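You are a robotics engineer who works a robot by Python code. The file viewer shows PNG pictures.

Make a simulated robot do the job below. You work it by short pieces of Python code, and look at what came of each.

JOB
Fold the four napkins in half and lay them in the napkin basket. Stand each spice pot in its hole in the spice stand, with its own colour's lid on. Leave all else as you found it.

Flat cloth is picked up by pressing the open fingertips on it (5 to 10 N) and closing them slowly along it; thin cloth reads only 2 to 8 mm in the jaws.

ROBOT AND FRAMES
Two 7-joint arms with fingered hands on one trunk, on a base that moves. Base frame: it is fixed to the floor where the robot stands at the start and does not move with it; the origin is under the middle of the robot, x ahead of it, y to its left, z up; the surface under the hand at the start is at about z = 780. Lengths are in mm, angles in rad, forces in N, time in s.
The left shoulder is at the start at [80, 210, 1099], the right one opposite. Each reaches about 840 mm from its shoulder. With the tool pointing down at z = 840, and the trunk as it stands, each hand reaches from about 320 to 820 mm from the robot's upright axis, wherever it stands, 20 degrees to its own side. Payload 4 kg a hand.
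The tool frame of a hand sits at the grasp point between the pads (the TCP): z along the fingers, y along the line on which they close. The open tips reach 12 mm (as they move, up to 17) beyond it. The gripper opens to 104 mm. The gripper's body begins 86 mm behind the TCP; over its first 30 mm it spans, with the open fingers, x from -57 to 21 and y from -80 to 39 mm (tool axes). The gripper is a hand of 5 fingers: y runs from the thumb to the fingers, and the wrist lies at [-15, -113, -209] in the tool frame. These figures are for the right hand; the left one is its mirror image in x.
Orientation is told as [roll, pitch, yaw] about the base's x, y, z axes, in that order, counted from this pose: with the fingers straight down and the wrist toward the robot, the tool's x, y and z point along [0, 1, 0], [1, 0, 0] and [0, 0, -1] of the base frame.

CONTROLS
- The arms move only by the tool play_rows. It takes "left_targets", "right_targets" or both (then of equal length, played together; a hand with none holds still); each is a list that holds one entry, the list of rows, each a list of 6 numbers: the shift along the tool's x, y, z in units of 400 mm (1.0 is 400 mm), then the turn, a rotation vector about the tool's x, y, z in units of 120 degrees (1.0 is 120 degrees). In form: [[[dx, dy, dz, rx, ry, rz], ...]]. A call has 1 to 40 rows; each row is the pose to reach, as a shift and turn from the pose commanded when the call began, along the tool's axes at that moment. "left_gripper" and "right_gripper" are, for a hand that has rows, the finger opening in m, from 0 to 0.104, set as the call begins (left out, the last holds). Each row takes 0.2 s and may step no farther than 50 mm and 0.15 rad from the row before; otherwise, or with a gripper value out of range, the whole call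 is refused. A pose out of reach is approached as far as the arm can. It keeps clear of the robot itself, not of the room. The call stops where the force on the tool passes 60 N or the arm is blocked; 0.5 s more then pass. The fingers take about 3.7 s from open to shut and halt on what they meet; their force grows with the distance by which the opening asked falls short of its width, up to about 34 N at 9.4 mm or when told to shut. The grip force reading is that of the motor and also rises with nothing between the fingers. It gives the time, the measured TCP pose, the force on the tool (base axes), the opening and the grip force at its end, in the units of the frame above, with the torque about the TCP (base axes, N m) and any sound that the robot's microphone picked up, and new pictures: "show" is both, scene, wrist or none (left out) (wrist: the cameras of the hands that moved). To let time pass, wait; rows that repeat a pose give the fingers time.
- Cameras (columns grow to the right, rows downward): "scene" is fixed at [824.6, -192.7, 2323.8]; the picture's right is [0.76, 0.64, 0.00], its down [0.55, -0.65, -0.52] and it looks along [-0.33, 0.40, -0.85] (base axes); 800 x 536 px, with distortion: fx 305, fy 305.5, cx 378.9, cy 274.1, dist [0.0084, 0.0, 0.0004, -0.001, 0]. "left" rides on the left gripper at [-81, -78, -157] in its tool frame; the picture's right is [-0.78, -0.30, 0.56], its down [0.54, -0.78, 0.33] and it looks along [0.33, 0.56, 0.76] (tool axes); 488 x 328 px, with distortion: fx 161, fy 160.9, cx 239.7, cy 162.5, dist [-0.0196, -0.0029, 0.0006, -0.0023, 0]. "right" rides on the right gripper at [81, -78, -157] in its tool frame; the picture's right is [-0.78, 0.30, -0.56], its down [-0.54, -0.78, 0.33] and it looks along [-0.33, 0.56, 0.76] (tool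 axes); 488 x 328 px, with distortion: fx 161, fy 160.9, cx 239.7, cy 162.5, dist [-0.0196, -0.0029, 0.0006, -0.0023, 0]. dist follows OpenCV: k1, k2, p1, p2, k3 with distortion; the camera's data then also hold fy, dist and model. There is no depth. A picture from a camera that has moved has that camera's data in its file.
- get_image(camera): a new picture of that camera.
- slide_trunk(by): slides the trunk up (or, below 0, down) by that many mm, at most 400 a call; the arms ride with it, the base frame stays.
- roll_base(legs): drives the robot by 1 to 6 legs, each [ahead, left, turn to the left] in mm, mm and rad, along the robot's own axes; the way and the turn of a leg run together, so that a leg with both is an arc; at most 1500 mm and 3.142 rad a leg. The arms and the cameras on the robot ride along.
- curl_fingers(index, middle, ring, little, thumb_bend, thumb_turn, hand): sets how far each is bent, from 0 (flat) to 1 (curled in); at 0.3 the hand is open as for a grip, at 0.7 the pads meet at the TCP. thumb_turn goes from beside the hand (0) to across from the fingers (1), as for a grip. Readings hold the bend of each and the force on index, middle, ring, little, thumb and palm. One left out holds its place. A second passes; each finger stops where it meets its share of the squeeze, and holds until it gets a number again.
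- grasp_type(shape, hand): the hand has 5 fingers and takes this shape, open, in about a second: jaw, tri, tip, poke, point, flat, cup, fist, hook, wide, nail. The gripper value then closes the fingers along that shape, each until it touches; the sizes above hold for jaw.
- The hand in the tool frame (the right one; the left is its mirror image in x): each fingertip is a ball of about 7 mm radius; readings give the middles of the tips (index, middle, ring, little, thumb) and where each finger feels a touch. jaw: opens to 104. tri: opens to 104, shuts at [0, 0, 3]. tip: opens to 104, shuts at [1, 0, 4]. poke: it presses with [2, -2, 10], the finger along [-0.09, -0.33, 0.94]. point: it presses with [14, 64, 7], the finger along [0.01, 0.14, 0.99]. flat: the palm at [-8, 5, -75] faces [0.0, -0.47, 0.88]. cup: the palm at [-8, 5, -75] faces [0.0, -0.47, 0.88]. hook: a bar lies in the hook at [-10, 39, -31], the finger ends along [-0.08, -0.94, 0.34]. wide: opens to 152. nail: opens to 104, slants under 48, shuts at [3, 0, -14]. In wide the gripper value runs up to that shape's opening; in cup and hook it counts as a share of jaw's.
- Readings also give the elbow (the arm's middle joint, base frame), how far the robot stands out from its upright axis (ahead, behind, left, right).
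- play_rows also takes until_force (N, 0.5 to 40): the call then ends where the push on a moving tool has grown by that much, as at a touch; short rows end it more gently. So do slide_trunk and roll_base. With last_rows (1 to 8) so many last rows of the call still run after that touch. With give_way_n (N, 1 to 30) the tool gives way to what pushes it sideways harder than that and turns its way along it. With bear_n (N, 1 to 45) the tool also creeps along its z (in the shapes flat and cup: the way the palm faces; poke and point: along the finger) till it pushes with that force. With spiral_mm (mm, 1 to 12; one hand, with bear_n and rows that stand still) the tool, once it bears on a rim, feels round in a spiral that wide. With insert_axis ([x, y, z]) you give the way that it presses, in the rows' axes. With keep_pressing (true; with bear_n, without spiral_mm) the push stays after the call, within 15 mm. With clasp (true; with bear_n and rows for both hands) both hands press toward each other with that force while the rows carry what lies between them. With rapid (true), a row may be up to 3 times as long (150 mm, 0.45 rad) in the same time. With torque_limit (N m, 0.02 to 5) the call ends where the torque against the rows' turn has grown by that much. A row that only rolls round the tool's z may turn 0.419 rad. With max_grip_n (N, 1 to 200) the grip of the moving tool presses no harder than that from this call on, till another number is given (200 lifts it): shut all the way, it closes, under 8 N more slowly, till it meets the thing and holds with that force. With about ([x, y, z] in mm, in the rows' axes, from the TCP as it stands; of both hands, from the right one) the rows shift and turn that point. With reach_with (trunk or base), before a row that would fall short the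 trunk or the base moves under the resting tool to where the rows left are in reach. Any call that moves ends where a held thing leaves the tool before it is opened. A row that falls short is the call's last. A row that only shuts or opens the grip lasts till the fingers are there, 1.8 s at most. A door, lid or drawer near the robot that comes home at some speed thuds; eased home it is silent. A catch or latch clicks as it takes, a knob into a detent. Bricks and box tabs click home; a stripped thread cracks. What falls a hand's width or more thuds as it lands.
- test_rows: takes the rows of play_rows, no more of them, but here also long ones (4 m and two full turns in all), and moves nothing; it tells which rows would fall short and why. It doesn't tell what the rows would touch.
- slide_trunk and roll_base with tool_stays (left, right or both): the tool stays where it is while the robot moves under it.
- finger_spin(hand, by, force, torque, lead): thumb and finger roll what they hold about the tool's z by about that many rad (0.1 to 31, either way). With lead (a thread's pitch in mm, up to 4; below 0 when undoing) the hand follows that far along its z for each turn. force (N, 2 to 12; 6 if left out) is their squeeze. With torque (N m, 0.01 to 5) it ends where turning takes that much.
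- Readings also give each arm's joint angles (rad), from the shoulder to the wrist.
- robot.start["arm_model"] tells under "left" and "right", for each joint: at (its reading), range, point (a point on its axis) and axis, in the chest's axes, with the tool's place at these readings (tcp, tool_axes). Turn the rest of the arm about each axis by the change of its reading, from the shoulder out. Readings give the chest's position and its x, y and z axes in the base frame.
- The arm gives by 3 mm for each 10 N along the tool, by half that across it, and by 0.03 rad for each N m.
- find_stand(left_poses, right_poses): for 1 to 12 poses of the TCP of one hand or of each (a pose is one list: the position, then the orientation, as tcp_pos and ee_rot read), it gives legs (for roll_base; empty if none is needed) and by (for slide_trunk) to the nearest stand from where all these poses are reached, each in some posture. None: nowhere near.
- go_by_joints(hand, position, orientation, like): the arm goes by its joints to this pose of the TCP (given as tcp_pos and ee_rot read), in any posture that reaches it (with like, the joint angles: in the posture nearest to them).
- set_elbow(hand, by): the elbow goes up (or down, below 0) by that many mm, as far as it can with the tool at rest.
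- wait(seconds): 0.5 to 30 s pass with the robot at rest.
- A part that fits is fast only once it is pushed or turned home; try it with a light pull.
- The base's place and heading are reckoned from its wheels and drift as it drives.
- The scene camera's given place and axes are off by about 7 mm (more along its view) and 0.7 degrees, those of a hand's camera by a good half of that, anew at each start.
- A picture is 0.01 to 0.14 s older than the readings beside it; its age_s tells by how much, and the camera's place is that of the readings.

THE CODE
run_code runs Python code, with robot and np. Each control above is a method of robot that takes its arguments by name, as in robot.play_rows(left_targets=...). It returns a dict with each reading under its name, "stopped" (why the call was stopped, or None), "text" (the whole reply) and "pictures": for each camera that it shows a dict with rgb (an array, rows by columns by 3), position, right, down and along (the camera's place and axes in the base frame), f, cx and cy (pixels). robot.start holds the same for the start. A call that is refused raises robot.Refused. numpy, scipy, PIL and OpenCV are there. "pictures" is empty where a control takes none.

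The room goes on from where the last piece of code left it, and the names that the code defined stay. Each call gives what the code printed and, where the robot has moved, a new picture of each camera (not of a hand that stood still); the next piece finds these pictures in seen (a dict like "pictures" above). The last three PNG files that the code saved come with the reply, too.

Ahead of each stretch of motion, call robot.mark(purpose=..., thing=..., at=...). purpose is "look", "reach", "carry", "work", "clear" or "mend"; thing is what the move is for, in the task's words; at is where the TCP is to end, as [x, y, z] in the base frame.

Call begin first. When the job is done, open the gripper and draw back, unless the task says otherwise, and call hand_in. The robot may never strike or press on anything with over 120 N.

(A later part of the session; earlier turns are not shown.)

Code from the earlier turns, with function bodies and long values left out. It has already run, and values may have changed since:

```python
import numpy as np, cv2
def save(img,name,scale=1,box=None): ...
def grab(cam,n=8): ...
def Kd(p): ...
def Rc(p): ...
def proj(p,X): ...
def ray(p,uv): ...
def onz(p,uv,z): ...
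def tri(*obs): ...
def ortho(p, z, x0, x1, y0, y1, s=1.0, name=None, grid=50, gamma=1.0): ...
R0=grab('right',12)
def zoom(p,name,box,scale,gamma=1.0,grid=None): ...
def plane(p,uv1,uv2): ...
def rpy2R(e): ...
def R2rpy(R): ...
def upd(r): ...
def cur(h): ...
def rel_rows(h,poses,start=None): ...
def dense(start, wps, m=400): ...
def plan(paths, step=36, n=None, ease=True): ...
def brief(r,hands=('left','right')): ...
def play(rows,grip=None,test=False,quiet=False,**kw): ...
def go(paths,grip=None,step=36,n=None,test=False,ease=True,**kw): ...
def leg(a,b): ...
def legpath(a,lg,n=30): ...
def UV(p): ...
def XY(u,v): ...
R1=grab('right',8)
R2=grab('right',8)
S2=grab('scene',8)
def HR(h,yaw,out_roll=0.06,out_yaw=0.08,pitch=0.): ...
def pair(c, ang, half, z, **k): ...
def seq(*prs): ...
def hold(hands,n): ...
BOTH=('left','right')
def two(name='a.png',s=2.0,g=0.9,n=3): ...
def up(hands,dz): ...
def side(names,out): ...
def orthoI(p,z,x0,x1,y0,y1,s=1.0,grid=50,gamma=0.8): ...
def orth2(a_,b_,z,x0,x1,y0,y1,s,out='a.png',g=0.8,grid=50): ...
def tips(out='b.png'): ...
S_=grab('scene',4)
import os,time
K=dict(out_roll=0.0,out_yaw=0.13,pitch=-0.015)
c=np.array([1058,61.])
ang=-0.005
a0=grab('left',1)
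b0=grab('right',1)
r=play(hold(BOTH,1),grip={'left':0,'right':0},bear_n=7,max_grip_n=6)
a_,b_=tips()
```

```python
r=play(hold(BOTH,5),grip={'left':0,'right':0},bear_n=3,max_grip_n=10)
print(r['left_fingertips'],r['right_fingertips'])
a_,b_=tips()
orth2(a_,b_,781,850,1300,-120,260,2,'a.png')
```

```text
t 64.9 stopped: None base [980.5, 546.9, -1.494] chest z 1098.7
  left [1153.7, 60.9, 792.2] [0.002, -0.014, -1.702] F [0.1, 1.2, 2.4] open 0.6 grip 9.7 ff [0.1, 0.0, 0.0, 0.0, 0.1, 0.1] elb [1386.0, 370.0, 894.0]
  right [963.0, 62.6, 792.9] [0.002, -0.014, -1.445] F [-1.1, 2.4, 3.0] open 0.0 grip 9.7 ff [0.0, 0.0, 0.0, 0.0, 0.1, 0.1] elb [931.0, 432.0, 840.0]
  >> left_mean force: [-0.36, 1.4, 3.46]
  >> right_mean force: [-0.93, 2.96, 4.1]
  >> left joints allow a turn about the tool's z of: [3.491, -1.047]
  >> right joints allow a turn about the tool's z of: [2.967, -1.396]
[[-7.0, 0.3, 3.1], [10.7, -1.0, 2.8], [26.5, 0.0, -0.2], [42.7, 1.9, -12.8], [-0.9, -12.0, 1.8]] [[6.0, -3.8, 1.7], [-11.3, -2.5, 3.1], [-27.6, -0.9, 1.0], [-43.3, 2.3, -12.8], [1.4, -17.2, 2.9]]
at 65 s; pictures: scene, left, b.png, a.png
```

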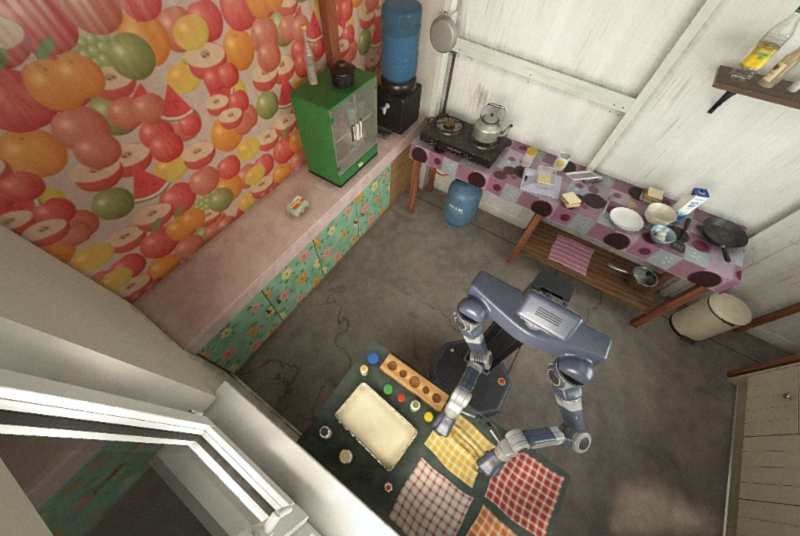

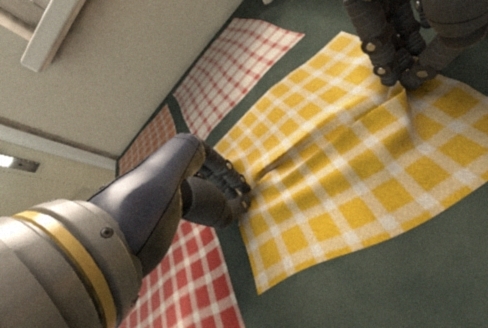

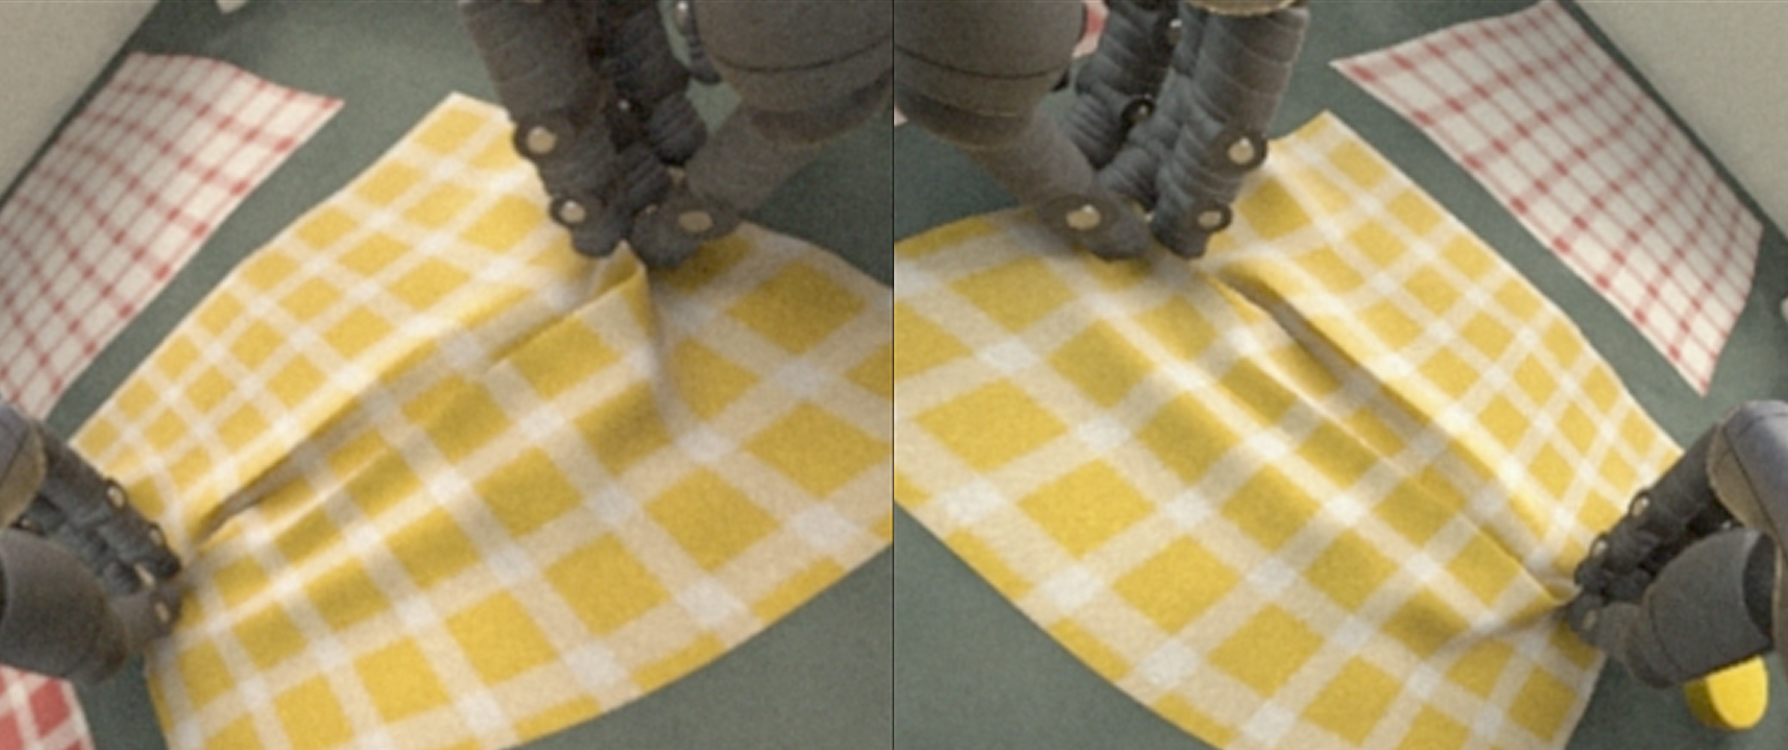

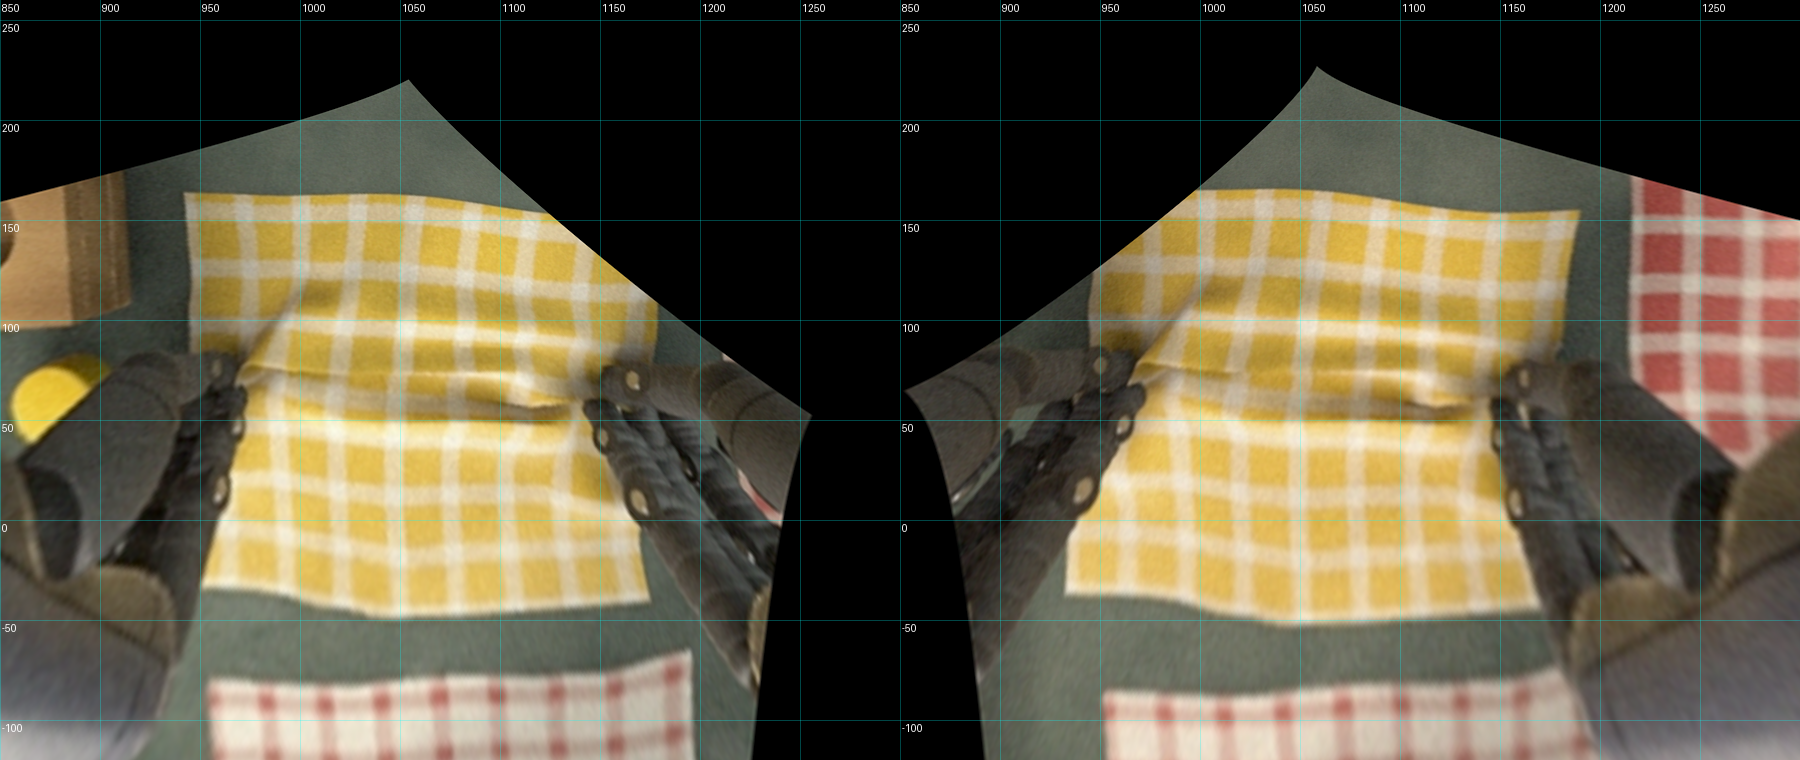

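```python
robot.mark(purpose='work',thing='fold the yellow napkin: lift it by its middle line',at=[1154.,61.,935.])
r=go(up(BOTH,60),n=7)
print(r['left_fingertips'],r['right_fingertips'])
a_,b_=tips()
```

```text
t 66.6 stopped: None base [980.5, 546.9, -1.494] chest z 1098.7
  left [1154.0, 61.4, 852.0] [0.0, -0.014, -1.702] F [0.4, -0.5, -1.7] open 0.6 grip 10.0 ff [0.0, 0.1, 0.0, 0.0, 0.1, 0.0] elb [1392.0, 341.0, 919.0]
  right [962.7, 62.3, 851.9] [0.002, -0.016, -1.445] F [-2.1, 0.1, 0.5] open 0.0 grip 10.1 ff [0.0, 0.0, 0.1, 0.0, 0.0, 0.1] elb [963.0, 406.0, 865.0]
  >> left joints allow a turn about the tool's z of: [3.491, -2.269]
  >> right joints allow a turn about the tool's z of: [2.967, -1.047]
[[-6.6, 0.5, 3.2], [10.7, -1.0, 2.8], [26.5, 0.0, -0.2], [42.7, 1.9, -12.8], [-0.9, -12.0, 1.8]] [[6.6, -2.6, 2.4], [-11.3, -2.5, 3.1], [-27.6, -0.9, 1.0], [-43.3, 2.3, -12.8], [1.6, -14.7, 3.0]]
at 67 s; pictures: scene, right, left, b.png
```

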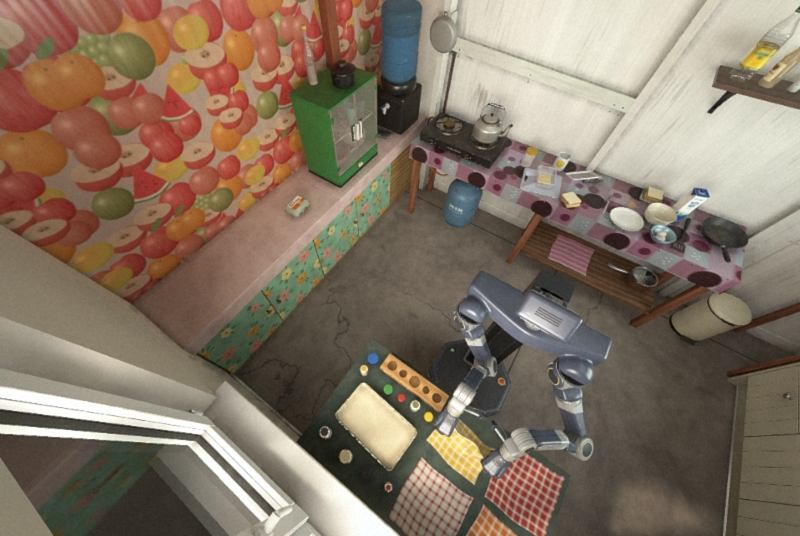

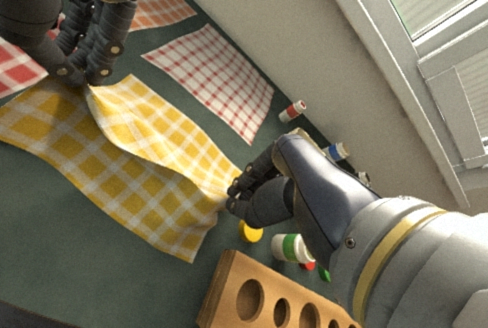

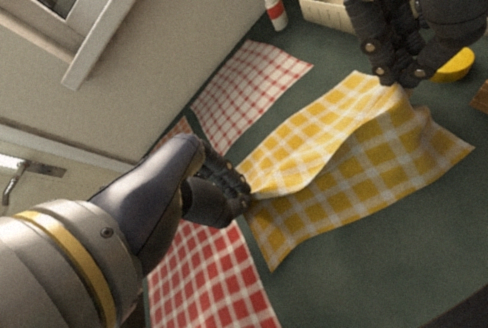

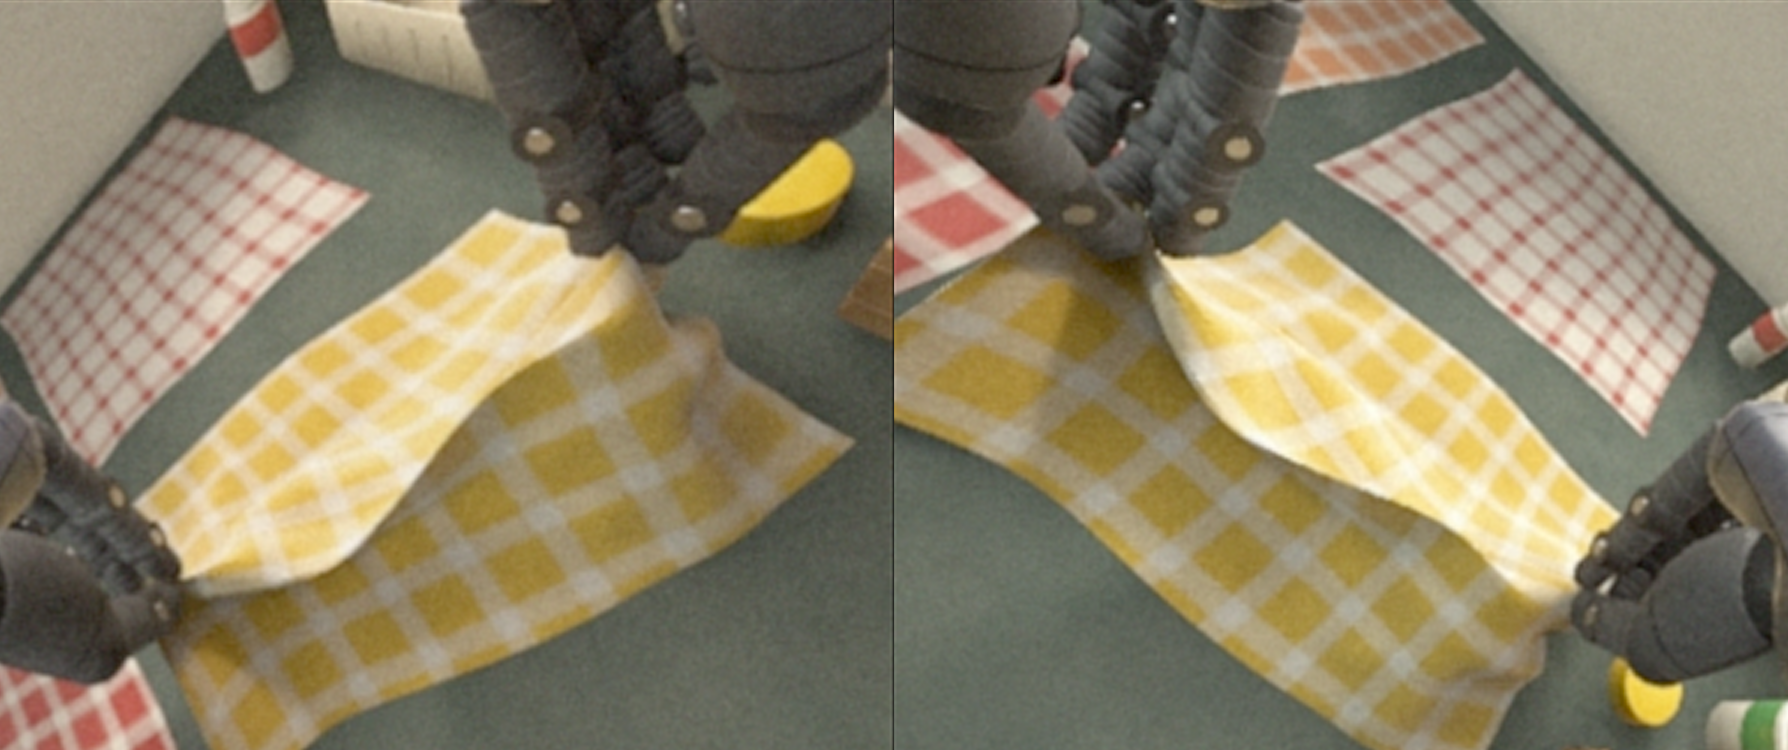

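```python
side([orthoI(R0,824,520,940,-260,40,2,25),orthoI(R2,824,520,940,-260,40,2,25)],'a.png')
side([orthoI(R1,824,520,940,-260,40,2,25),orthoI(S2,824,520,940,-260,40,2,25)],'b.png')
```

```text
at 67 s; pictures: a.png, b.png
```

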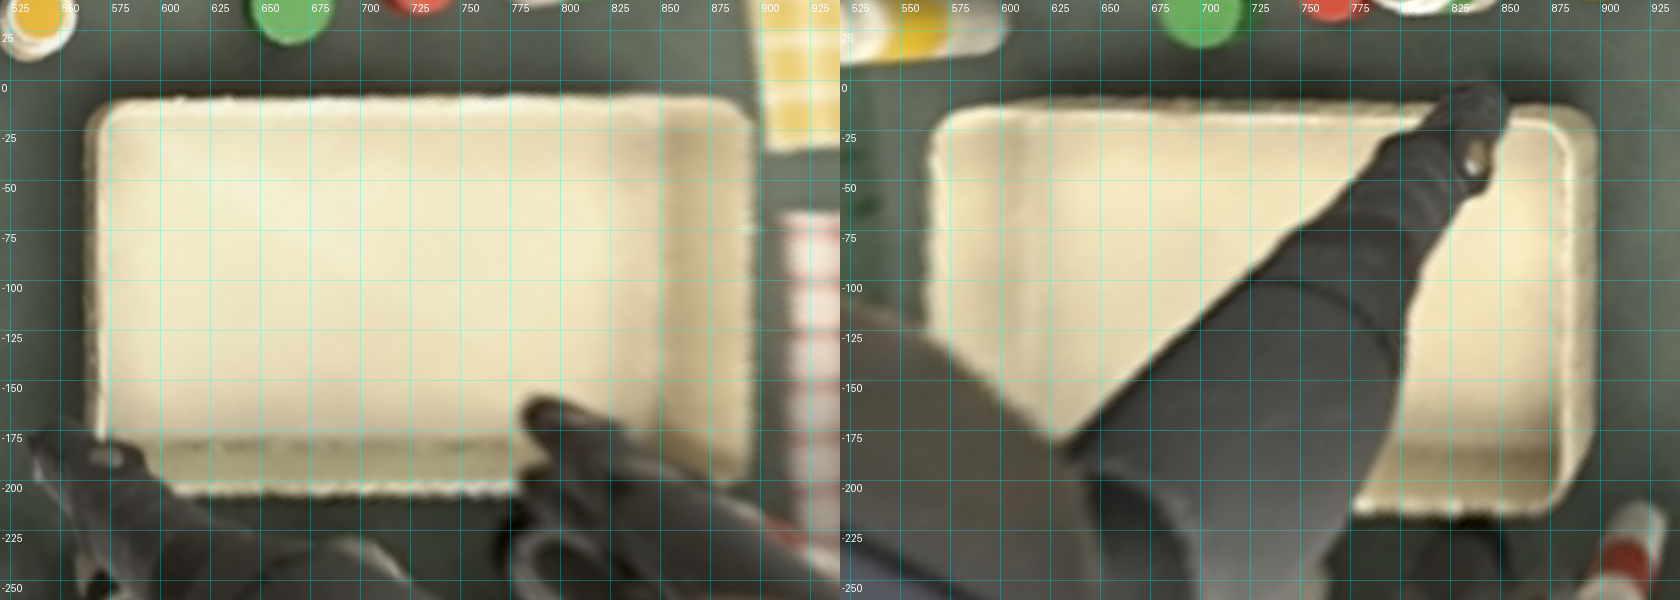

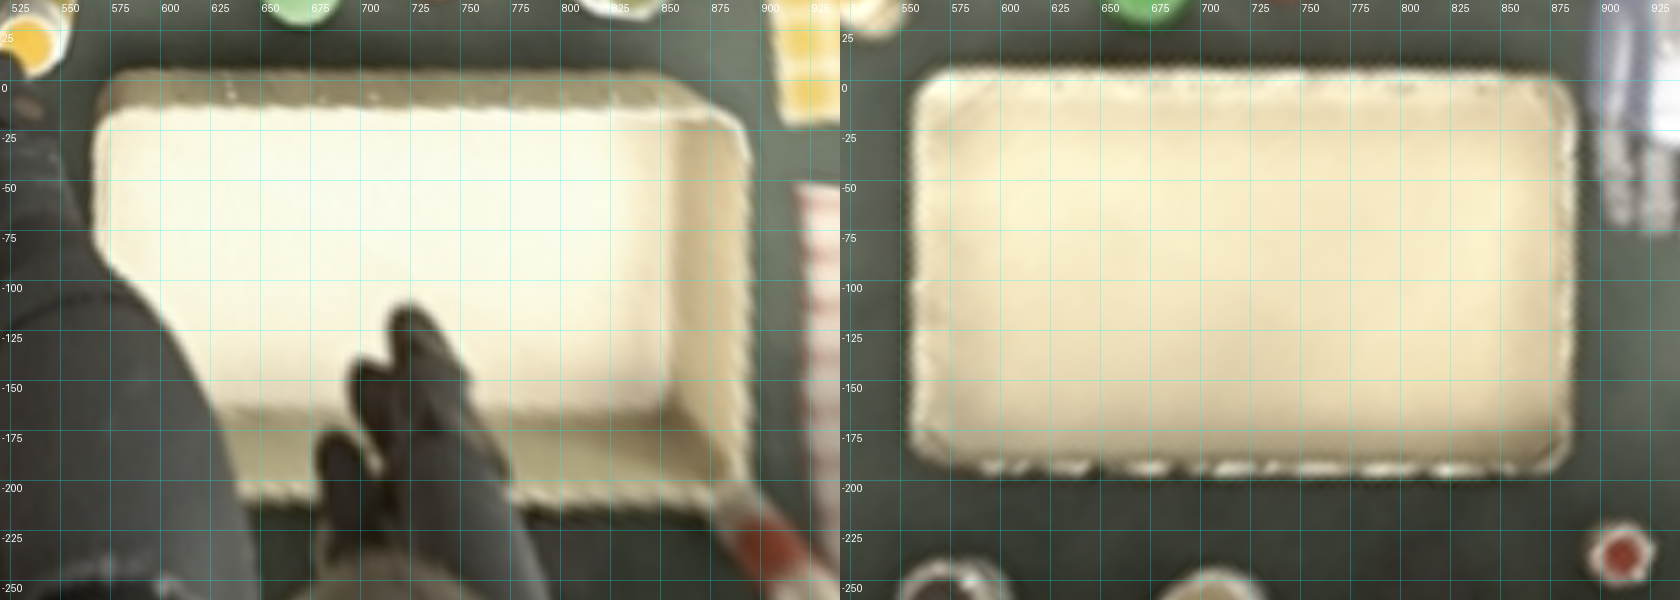

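```python
K=dict(out_roll=0.0,out_yaw=0.13,pitch=-0.015)
r=go(seq(pair((1058,58),-0.008,98,925,**K),pair((1058,25),-0.012,99,962,**K),pair((1058,-22),-0.015,99,965,**K)),step=18)
a_,b_=tips()
```

```text
t 69.6 stopped: None base [980.5, 546.9, -1.494] chest z 1098.7
  left [1156.2, -23.5, 965.1] [0.005, -0.019, -1.719] F [-1.3, 0.3, 0.6] open 0.6 grip 10.4 ff [0.0, 0.1, 0.1, 0.0, 0.1, 0.0] elb [1375.0, 258.0, 1007.0]
  right [960.0, -20.9, 965.0] [0.0, -0.016, -1.454] F [-1.1, 0.7, -0.9] open 0.0 grip 10.0 ff [0.0, 0.1, 0.0, 0.1, 0.0, 0.0] elb [1005.0, 302.0, 967.0]
  >> left joints allow a turn about the tool's z of: [1.92, -2.269]
  >> right joints allow a turn about the tool's z of: [1.92, -2.269]
at 70 s; pictures: scene, right, left, b.png
```

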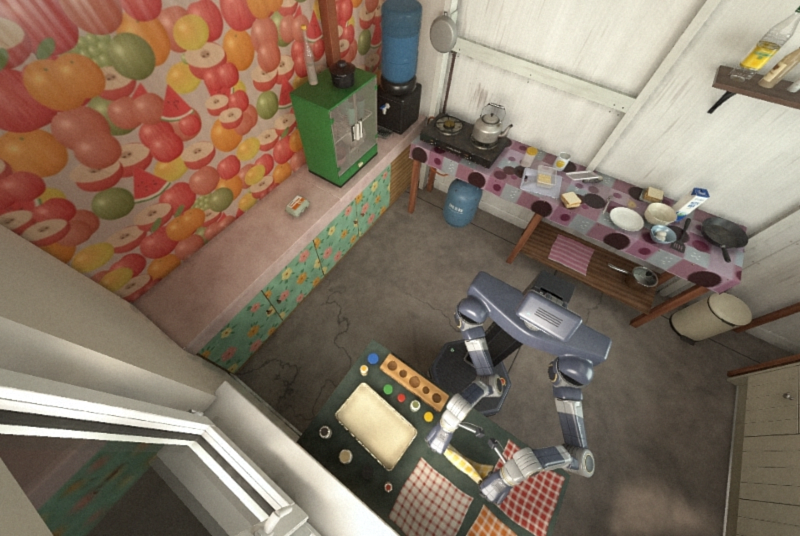

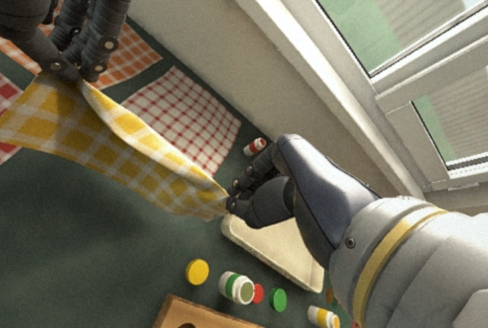

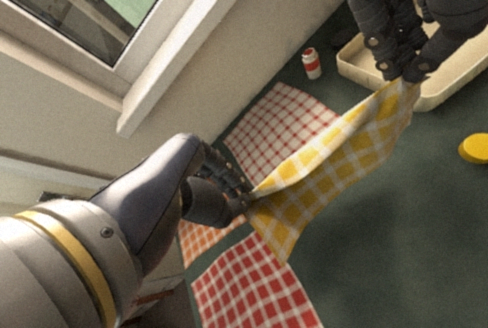

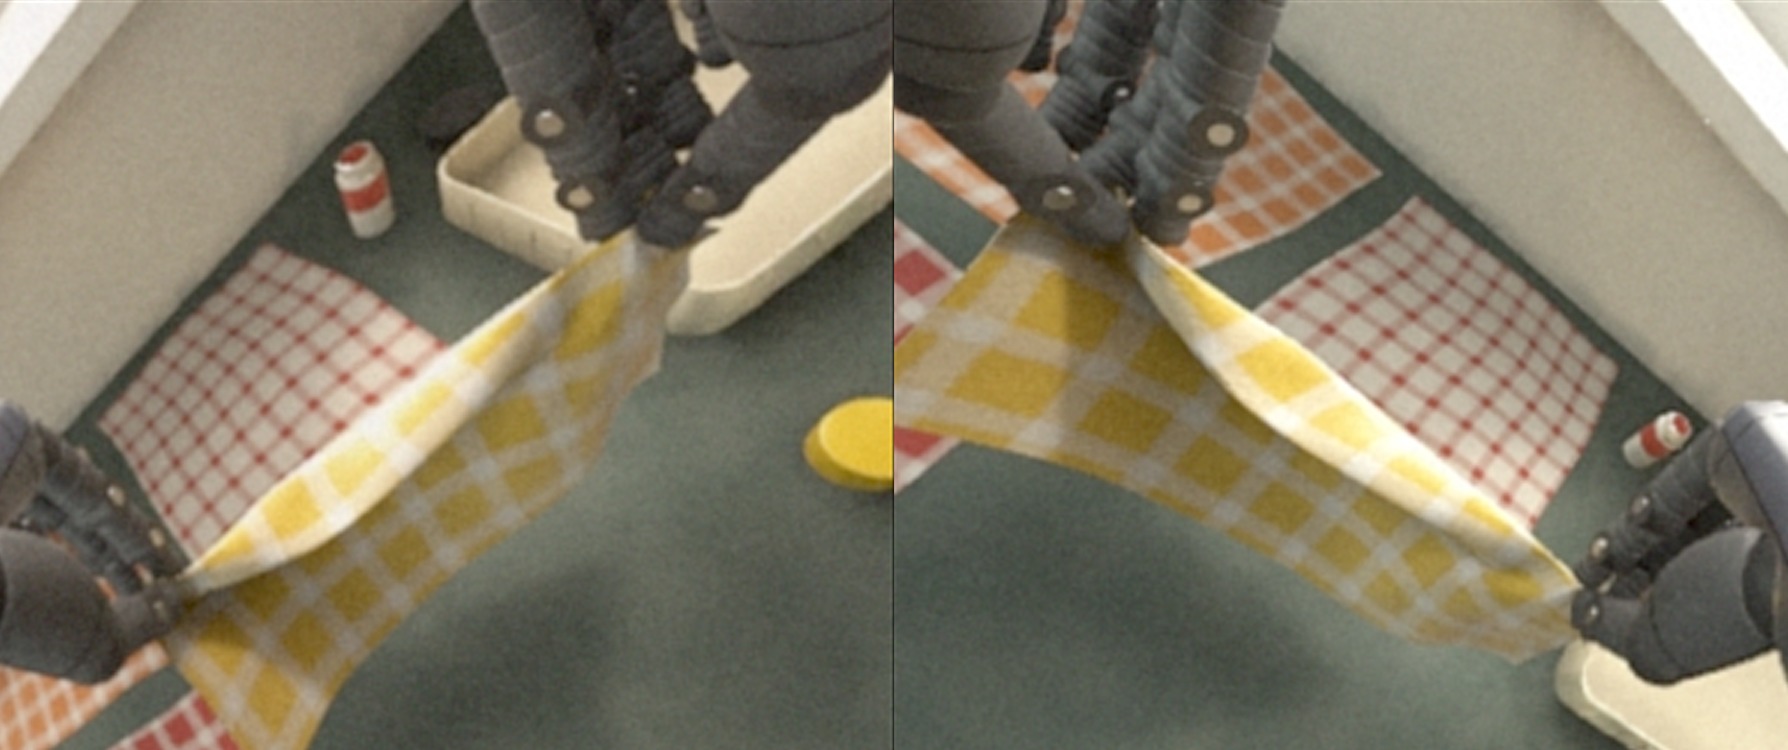

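```python
robot.mark(purpose='carry',thing='yellow napkin to the napkin basket',at=[825.,-160.,812.])
r=upd(robot.roll_base(legs=[[0,-333,0]])); brief(r)
a_=grab('left',3);b_=grab('right',3);S_=grab('scene',3)
orth2(a_,b_,824,500,960,-280,120,1.9,'a.png',grid=25)
side([zoom(a_,None,(0,0,488,328),2,0.8),zoom(b_,None,(0,0,488,328),2,0.8)],'b.png')
```

```text
t 72.3 stopped: None base [644.3, 520.8, -1.495] chest z 1098.6
  left [815.6, -49.9, 965.3] [0.009, -0.017, -1.723] F [-1.7, 0.3, 0.3] open 0.6 grip 10.0 ff [0.0, 0.0, 0.0, 0.0, 0.0, 0.1] elb [1039.0, 231.0, 1007.0]
  right [618.7, -46.9, 965.0] [0.005, -0.016, -1.456] F [-1.4, 0.7, -0.9] open 0.0 grip 9.9 ff [0.0, 0.0, 0.1, 0.0, 0.0, 0.1] elb [668.0, 276.0, 968.0]
at 73 s; pictures: scene, right, left, a.png, b.png
```

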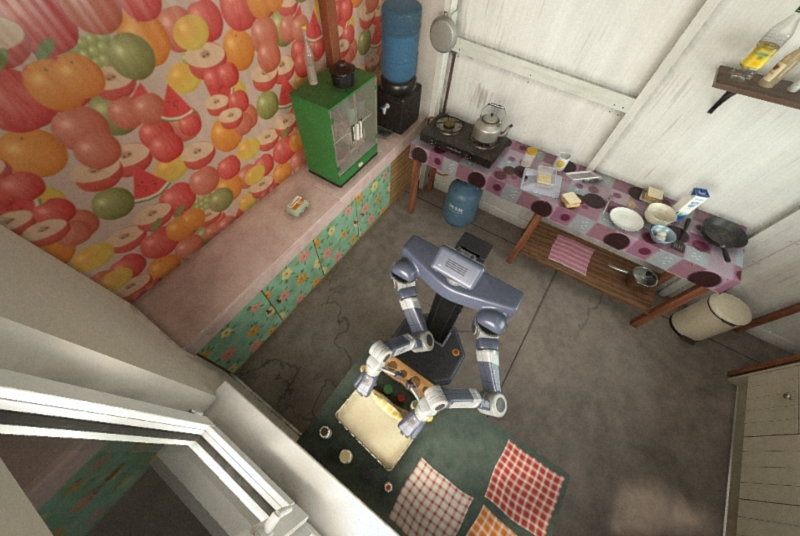

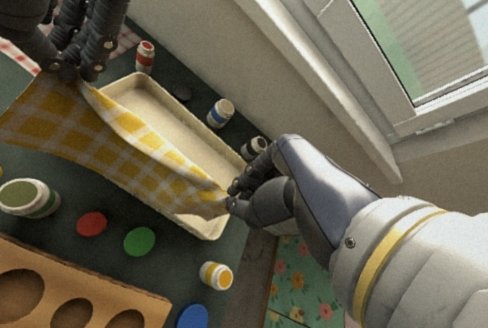

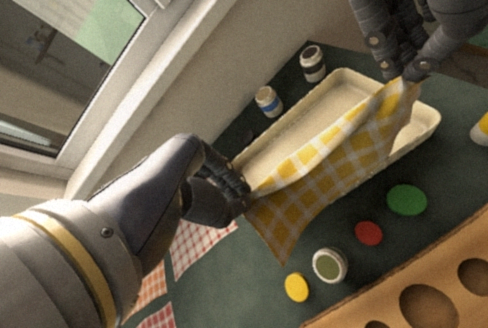

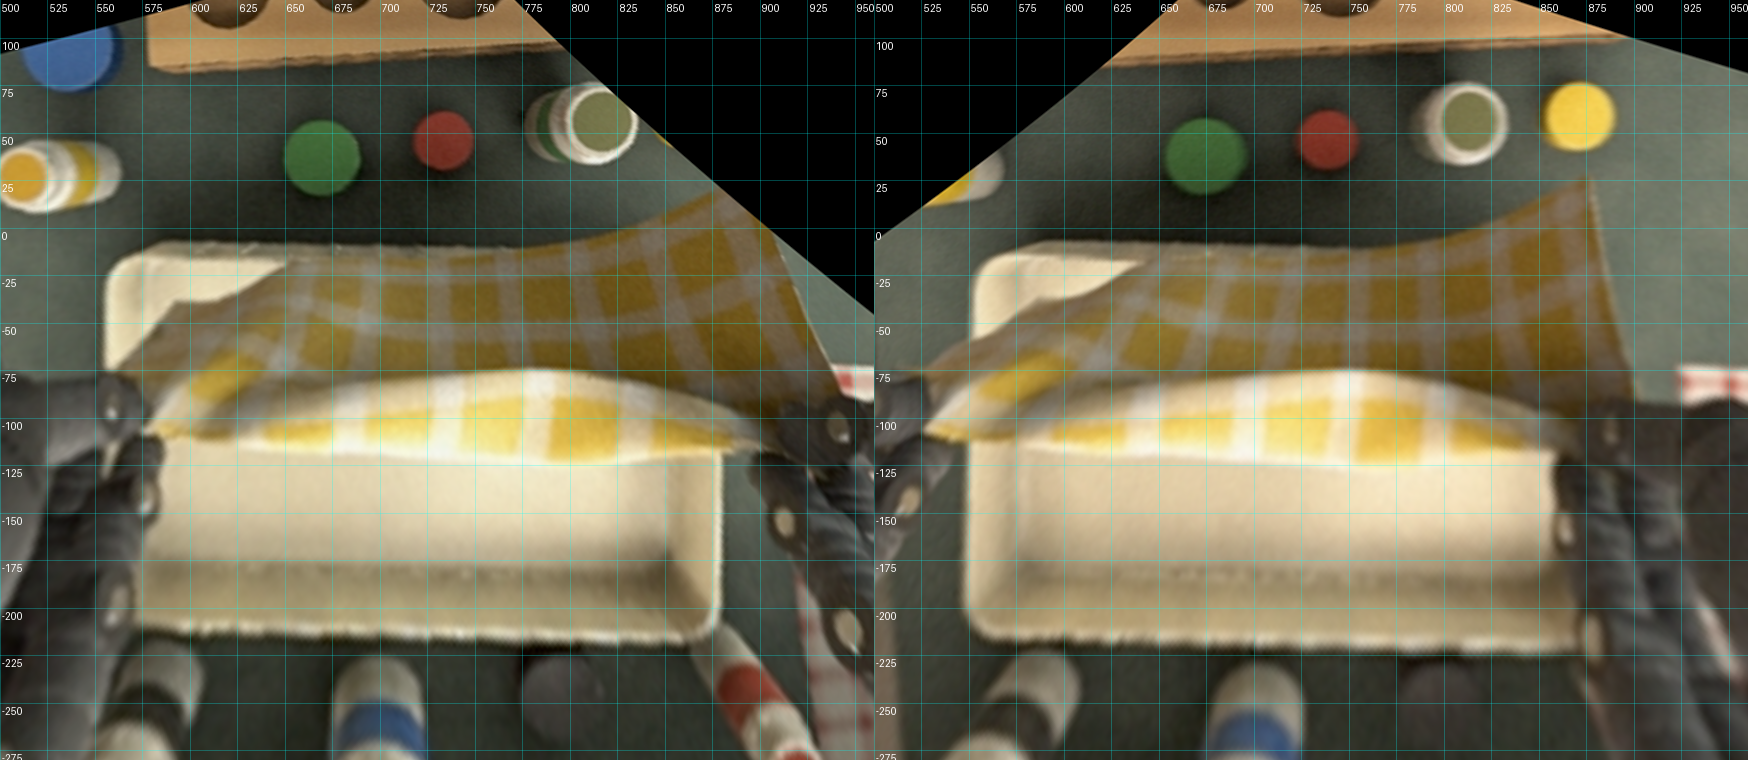

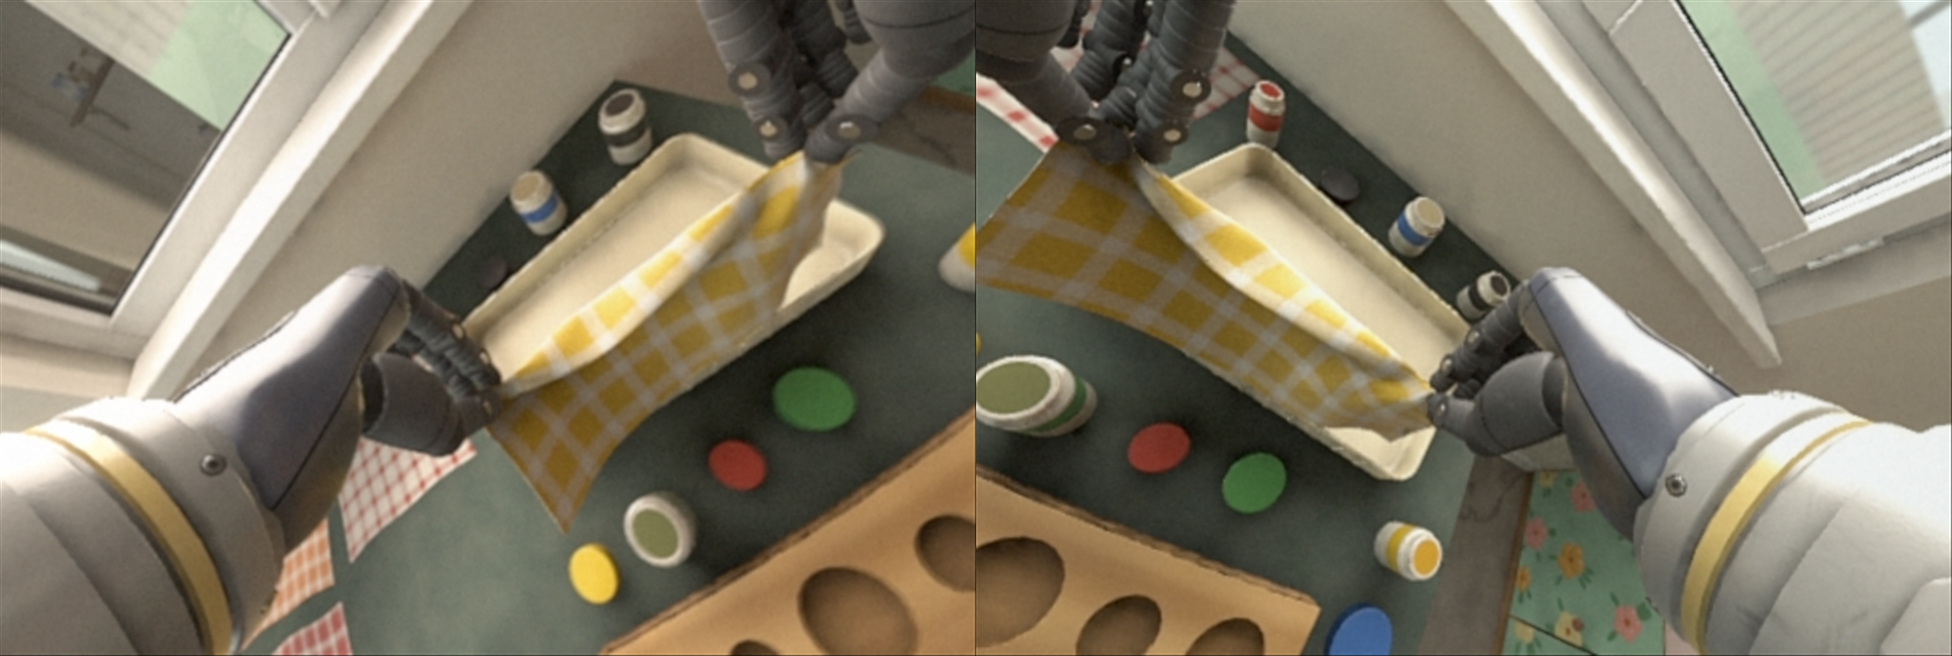

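```python
bx,bang=715,-0.02
def pb(y,z,half=100,pitch=-0.015,dx=0): return pair((bx+dx+(y+116)*0.02,y),bang,half,z,out_roll=0.0,out_yaw=0.13,pitch=pitch)
r=go(seq(pb(-44,925),pb(-48,900),pb(-72,884),pb(-105,860,pitch=0.04)),step=14)
a_,b_=two('b.png',n=1)
S_=grab('scene',3); orthoI(S_,790,500,960,-280,120,2,25).save('a.png')
```

```text
t 76.3 stopped: None base [644.4, 520.8, -1.495] chest z 1098.0
  left [817.8, -107.1, 859.7] [-0.003, 0.033, -1.724] F [0.5, 0.8, 1.1] open 0.6 grip 10.0 ff [0.0, 0.0, 0.0, 0.1, 0.0, 0.0] elb [1013.0, 229.0, 972.0]
  right [618.0, -102.4, 860.0] [-0.005, 0.033, -1.464] F [-1.8, 1.3, -0.5] open 0.0 grip 10.0 ff [0.0, 0.0, 0.0, 0.0, 0.0, 0.0] elb [641.0, 268.0, 937.0]
  >> left joints allow a turn about the tool's z of: [1.396, -1.92]
  >> right joints allow a turn about the tool's z of: [1.571, -1.745]
at 77 s; pictures: scene, right, left, b.png, a.png
```

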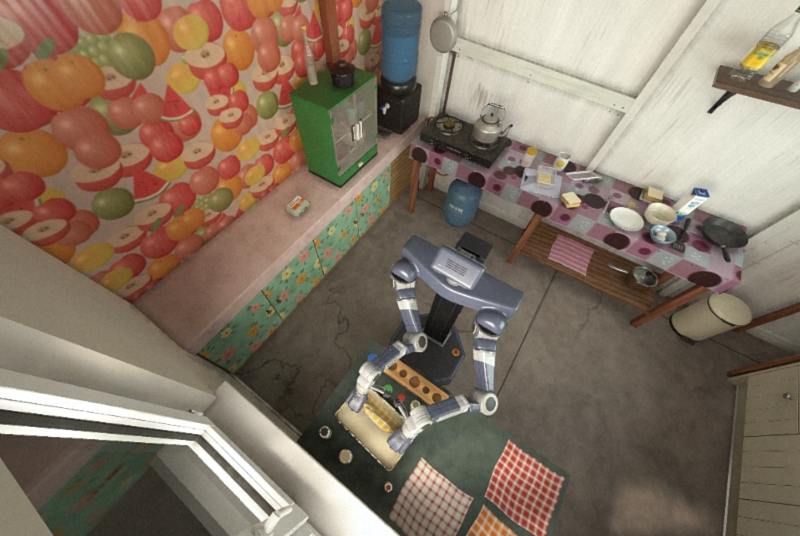

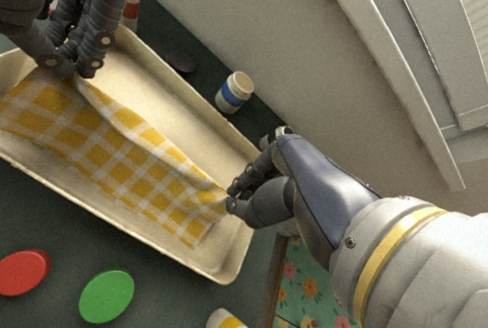

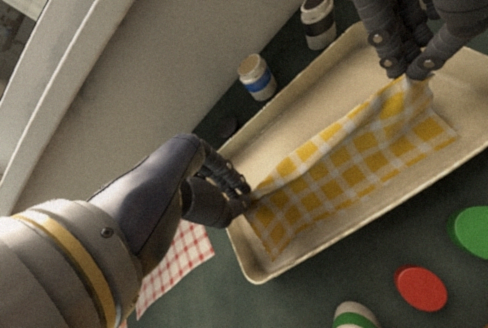

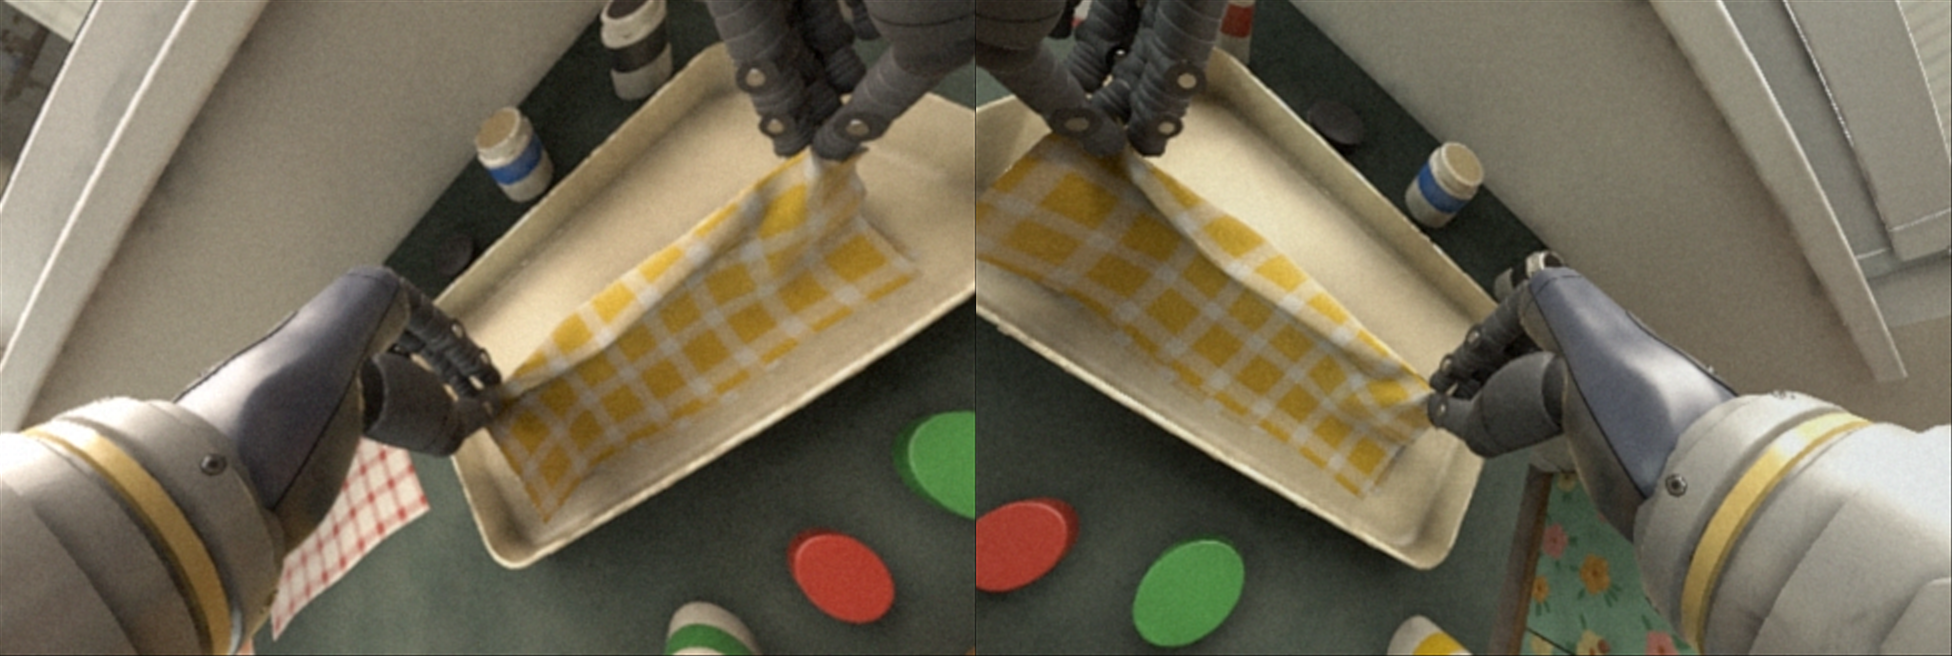

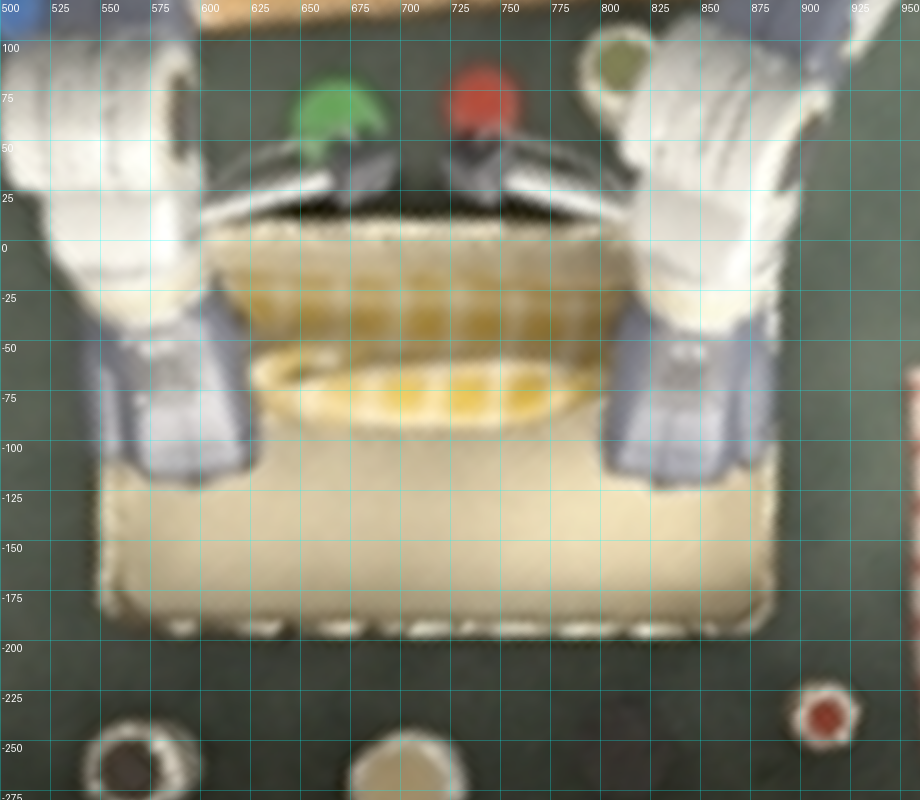

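```python
a_=grab('left',5);b_=grab('right',5)
orth2(a_,b_,787,560,880,-180,0,3,'a.png',g=0.7,grid=25)
```

```text
at 77 s; pictures: a.png
```

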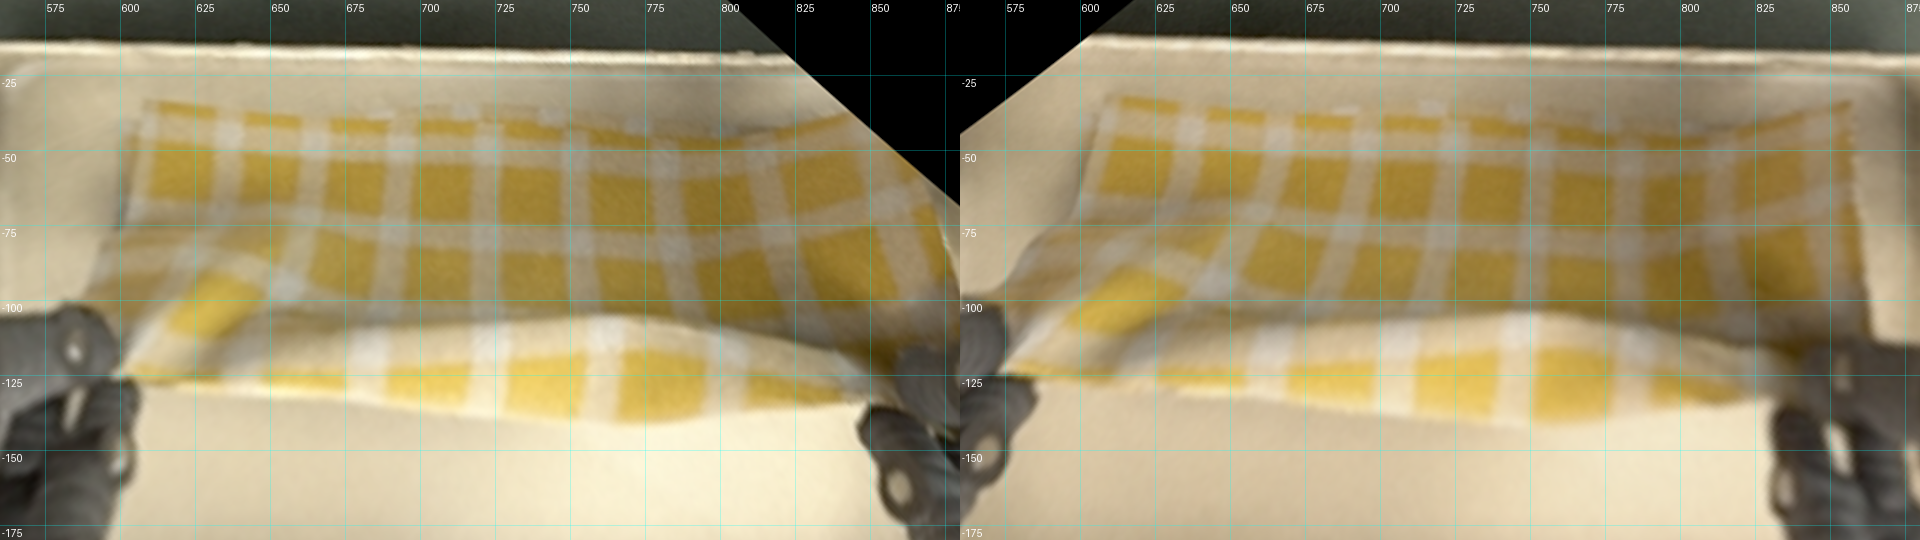

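```python
r=go(seq(pb(-130,836,pitch=0.12,half=99.5),pb(-147,815,pitch=0.18,half=99),pb(-157,805,pitch=0.2,half=99)),step=14,until_force=8)
a_,b_=two('b.png',n=2)
orth2(a_,b_,787,550,880,-230,0,2.8,'a.png',g=0.7,grid=25)
```

```text
t 80.9 stopped: None base [644.4, 520.8, -1.495] chest z 1098.0
  left [813.9, -158.3, 804.8] [-0.004, 0.202, -1.717] F [0.9, 0.4, 0.4] open 0.4 grip 9.6 ff [0.0, 0.0, 0.0, 0.0, 0.0, 0.1] elb [951.0, 188.0, 997.0]
  right [615.5, -155.2, 804.5] [-0.003, 0.204, -1.461] F [-0.9, -0.1, 0.1] open 0.0 grip 10.4 ff [0.0, 0.1, 0.0, 0.0, 0.1, 0.0] elb [607.0, 208.0, 970.0]
  >> left joints allow a turn about the tool's z of: [0.698, -1.047]
  >> right joints allow a turn about the tool's z of: [0.873, -1.047]
at 81 s; pictures: scene, right, left, b.png, a.png
```

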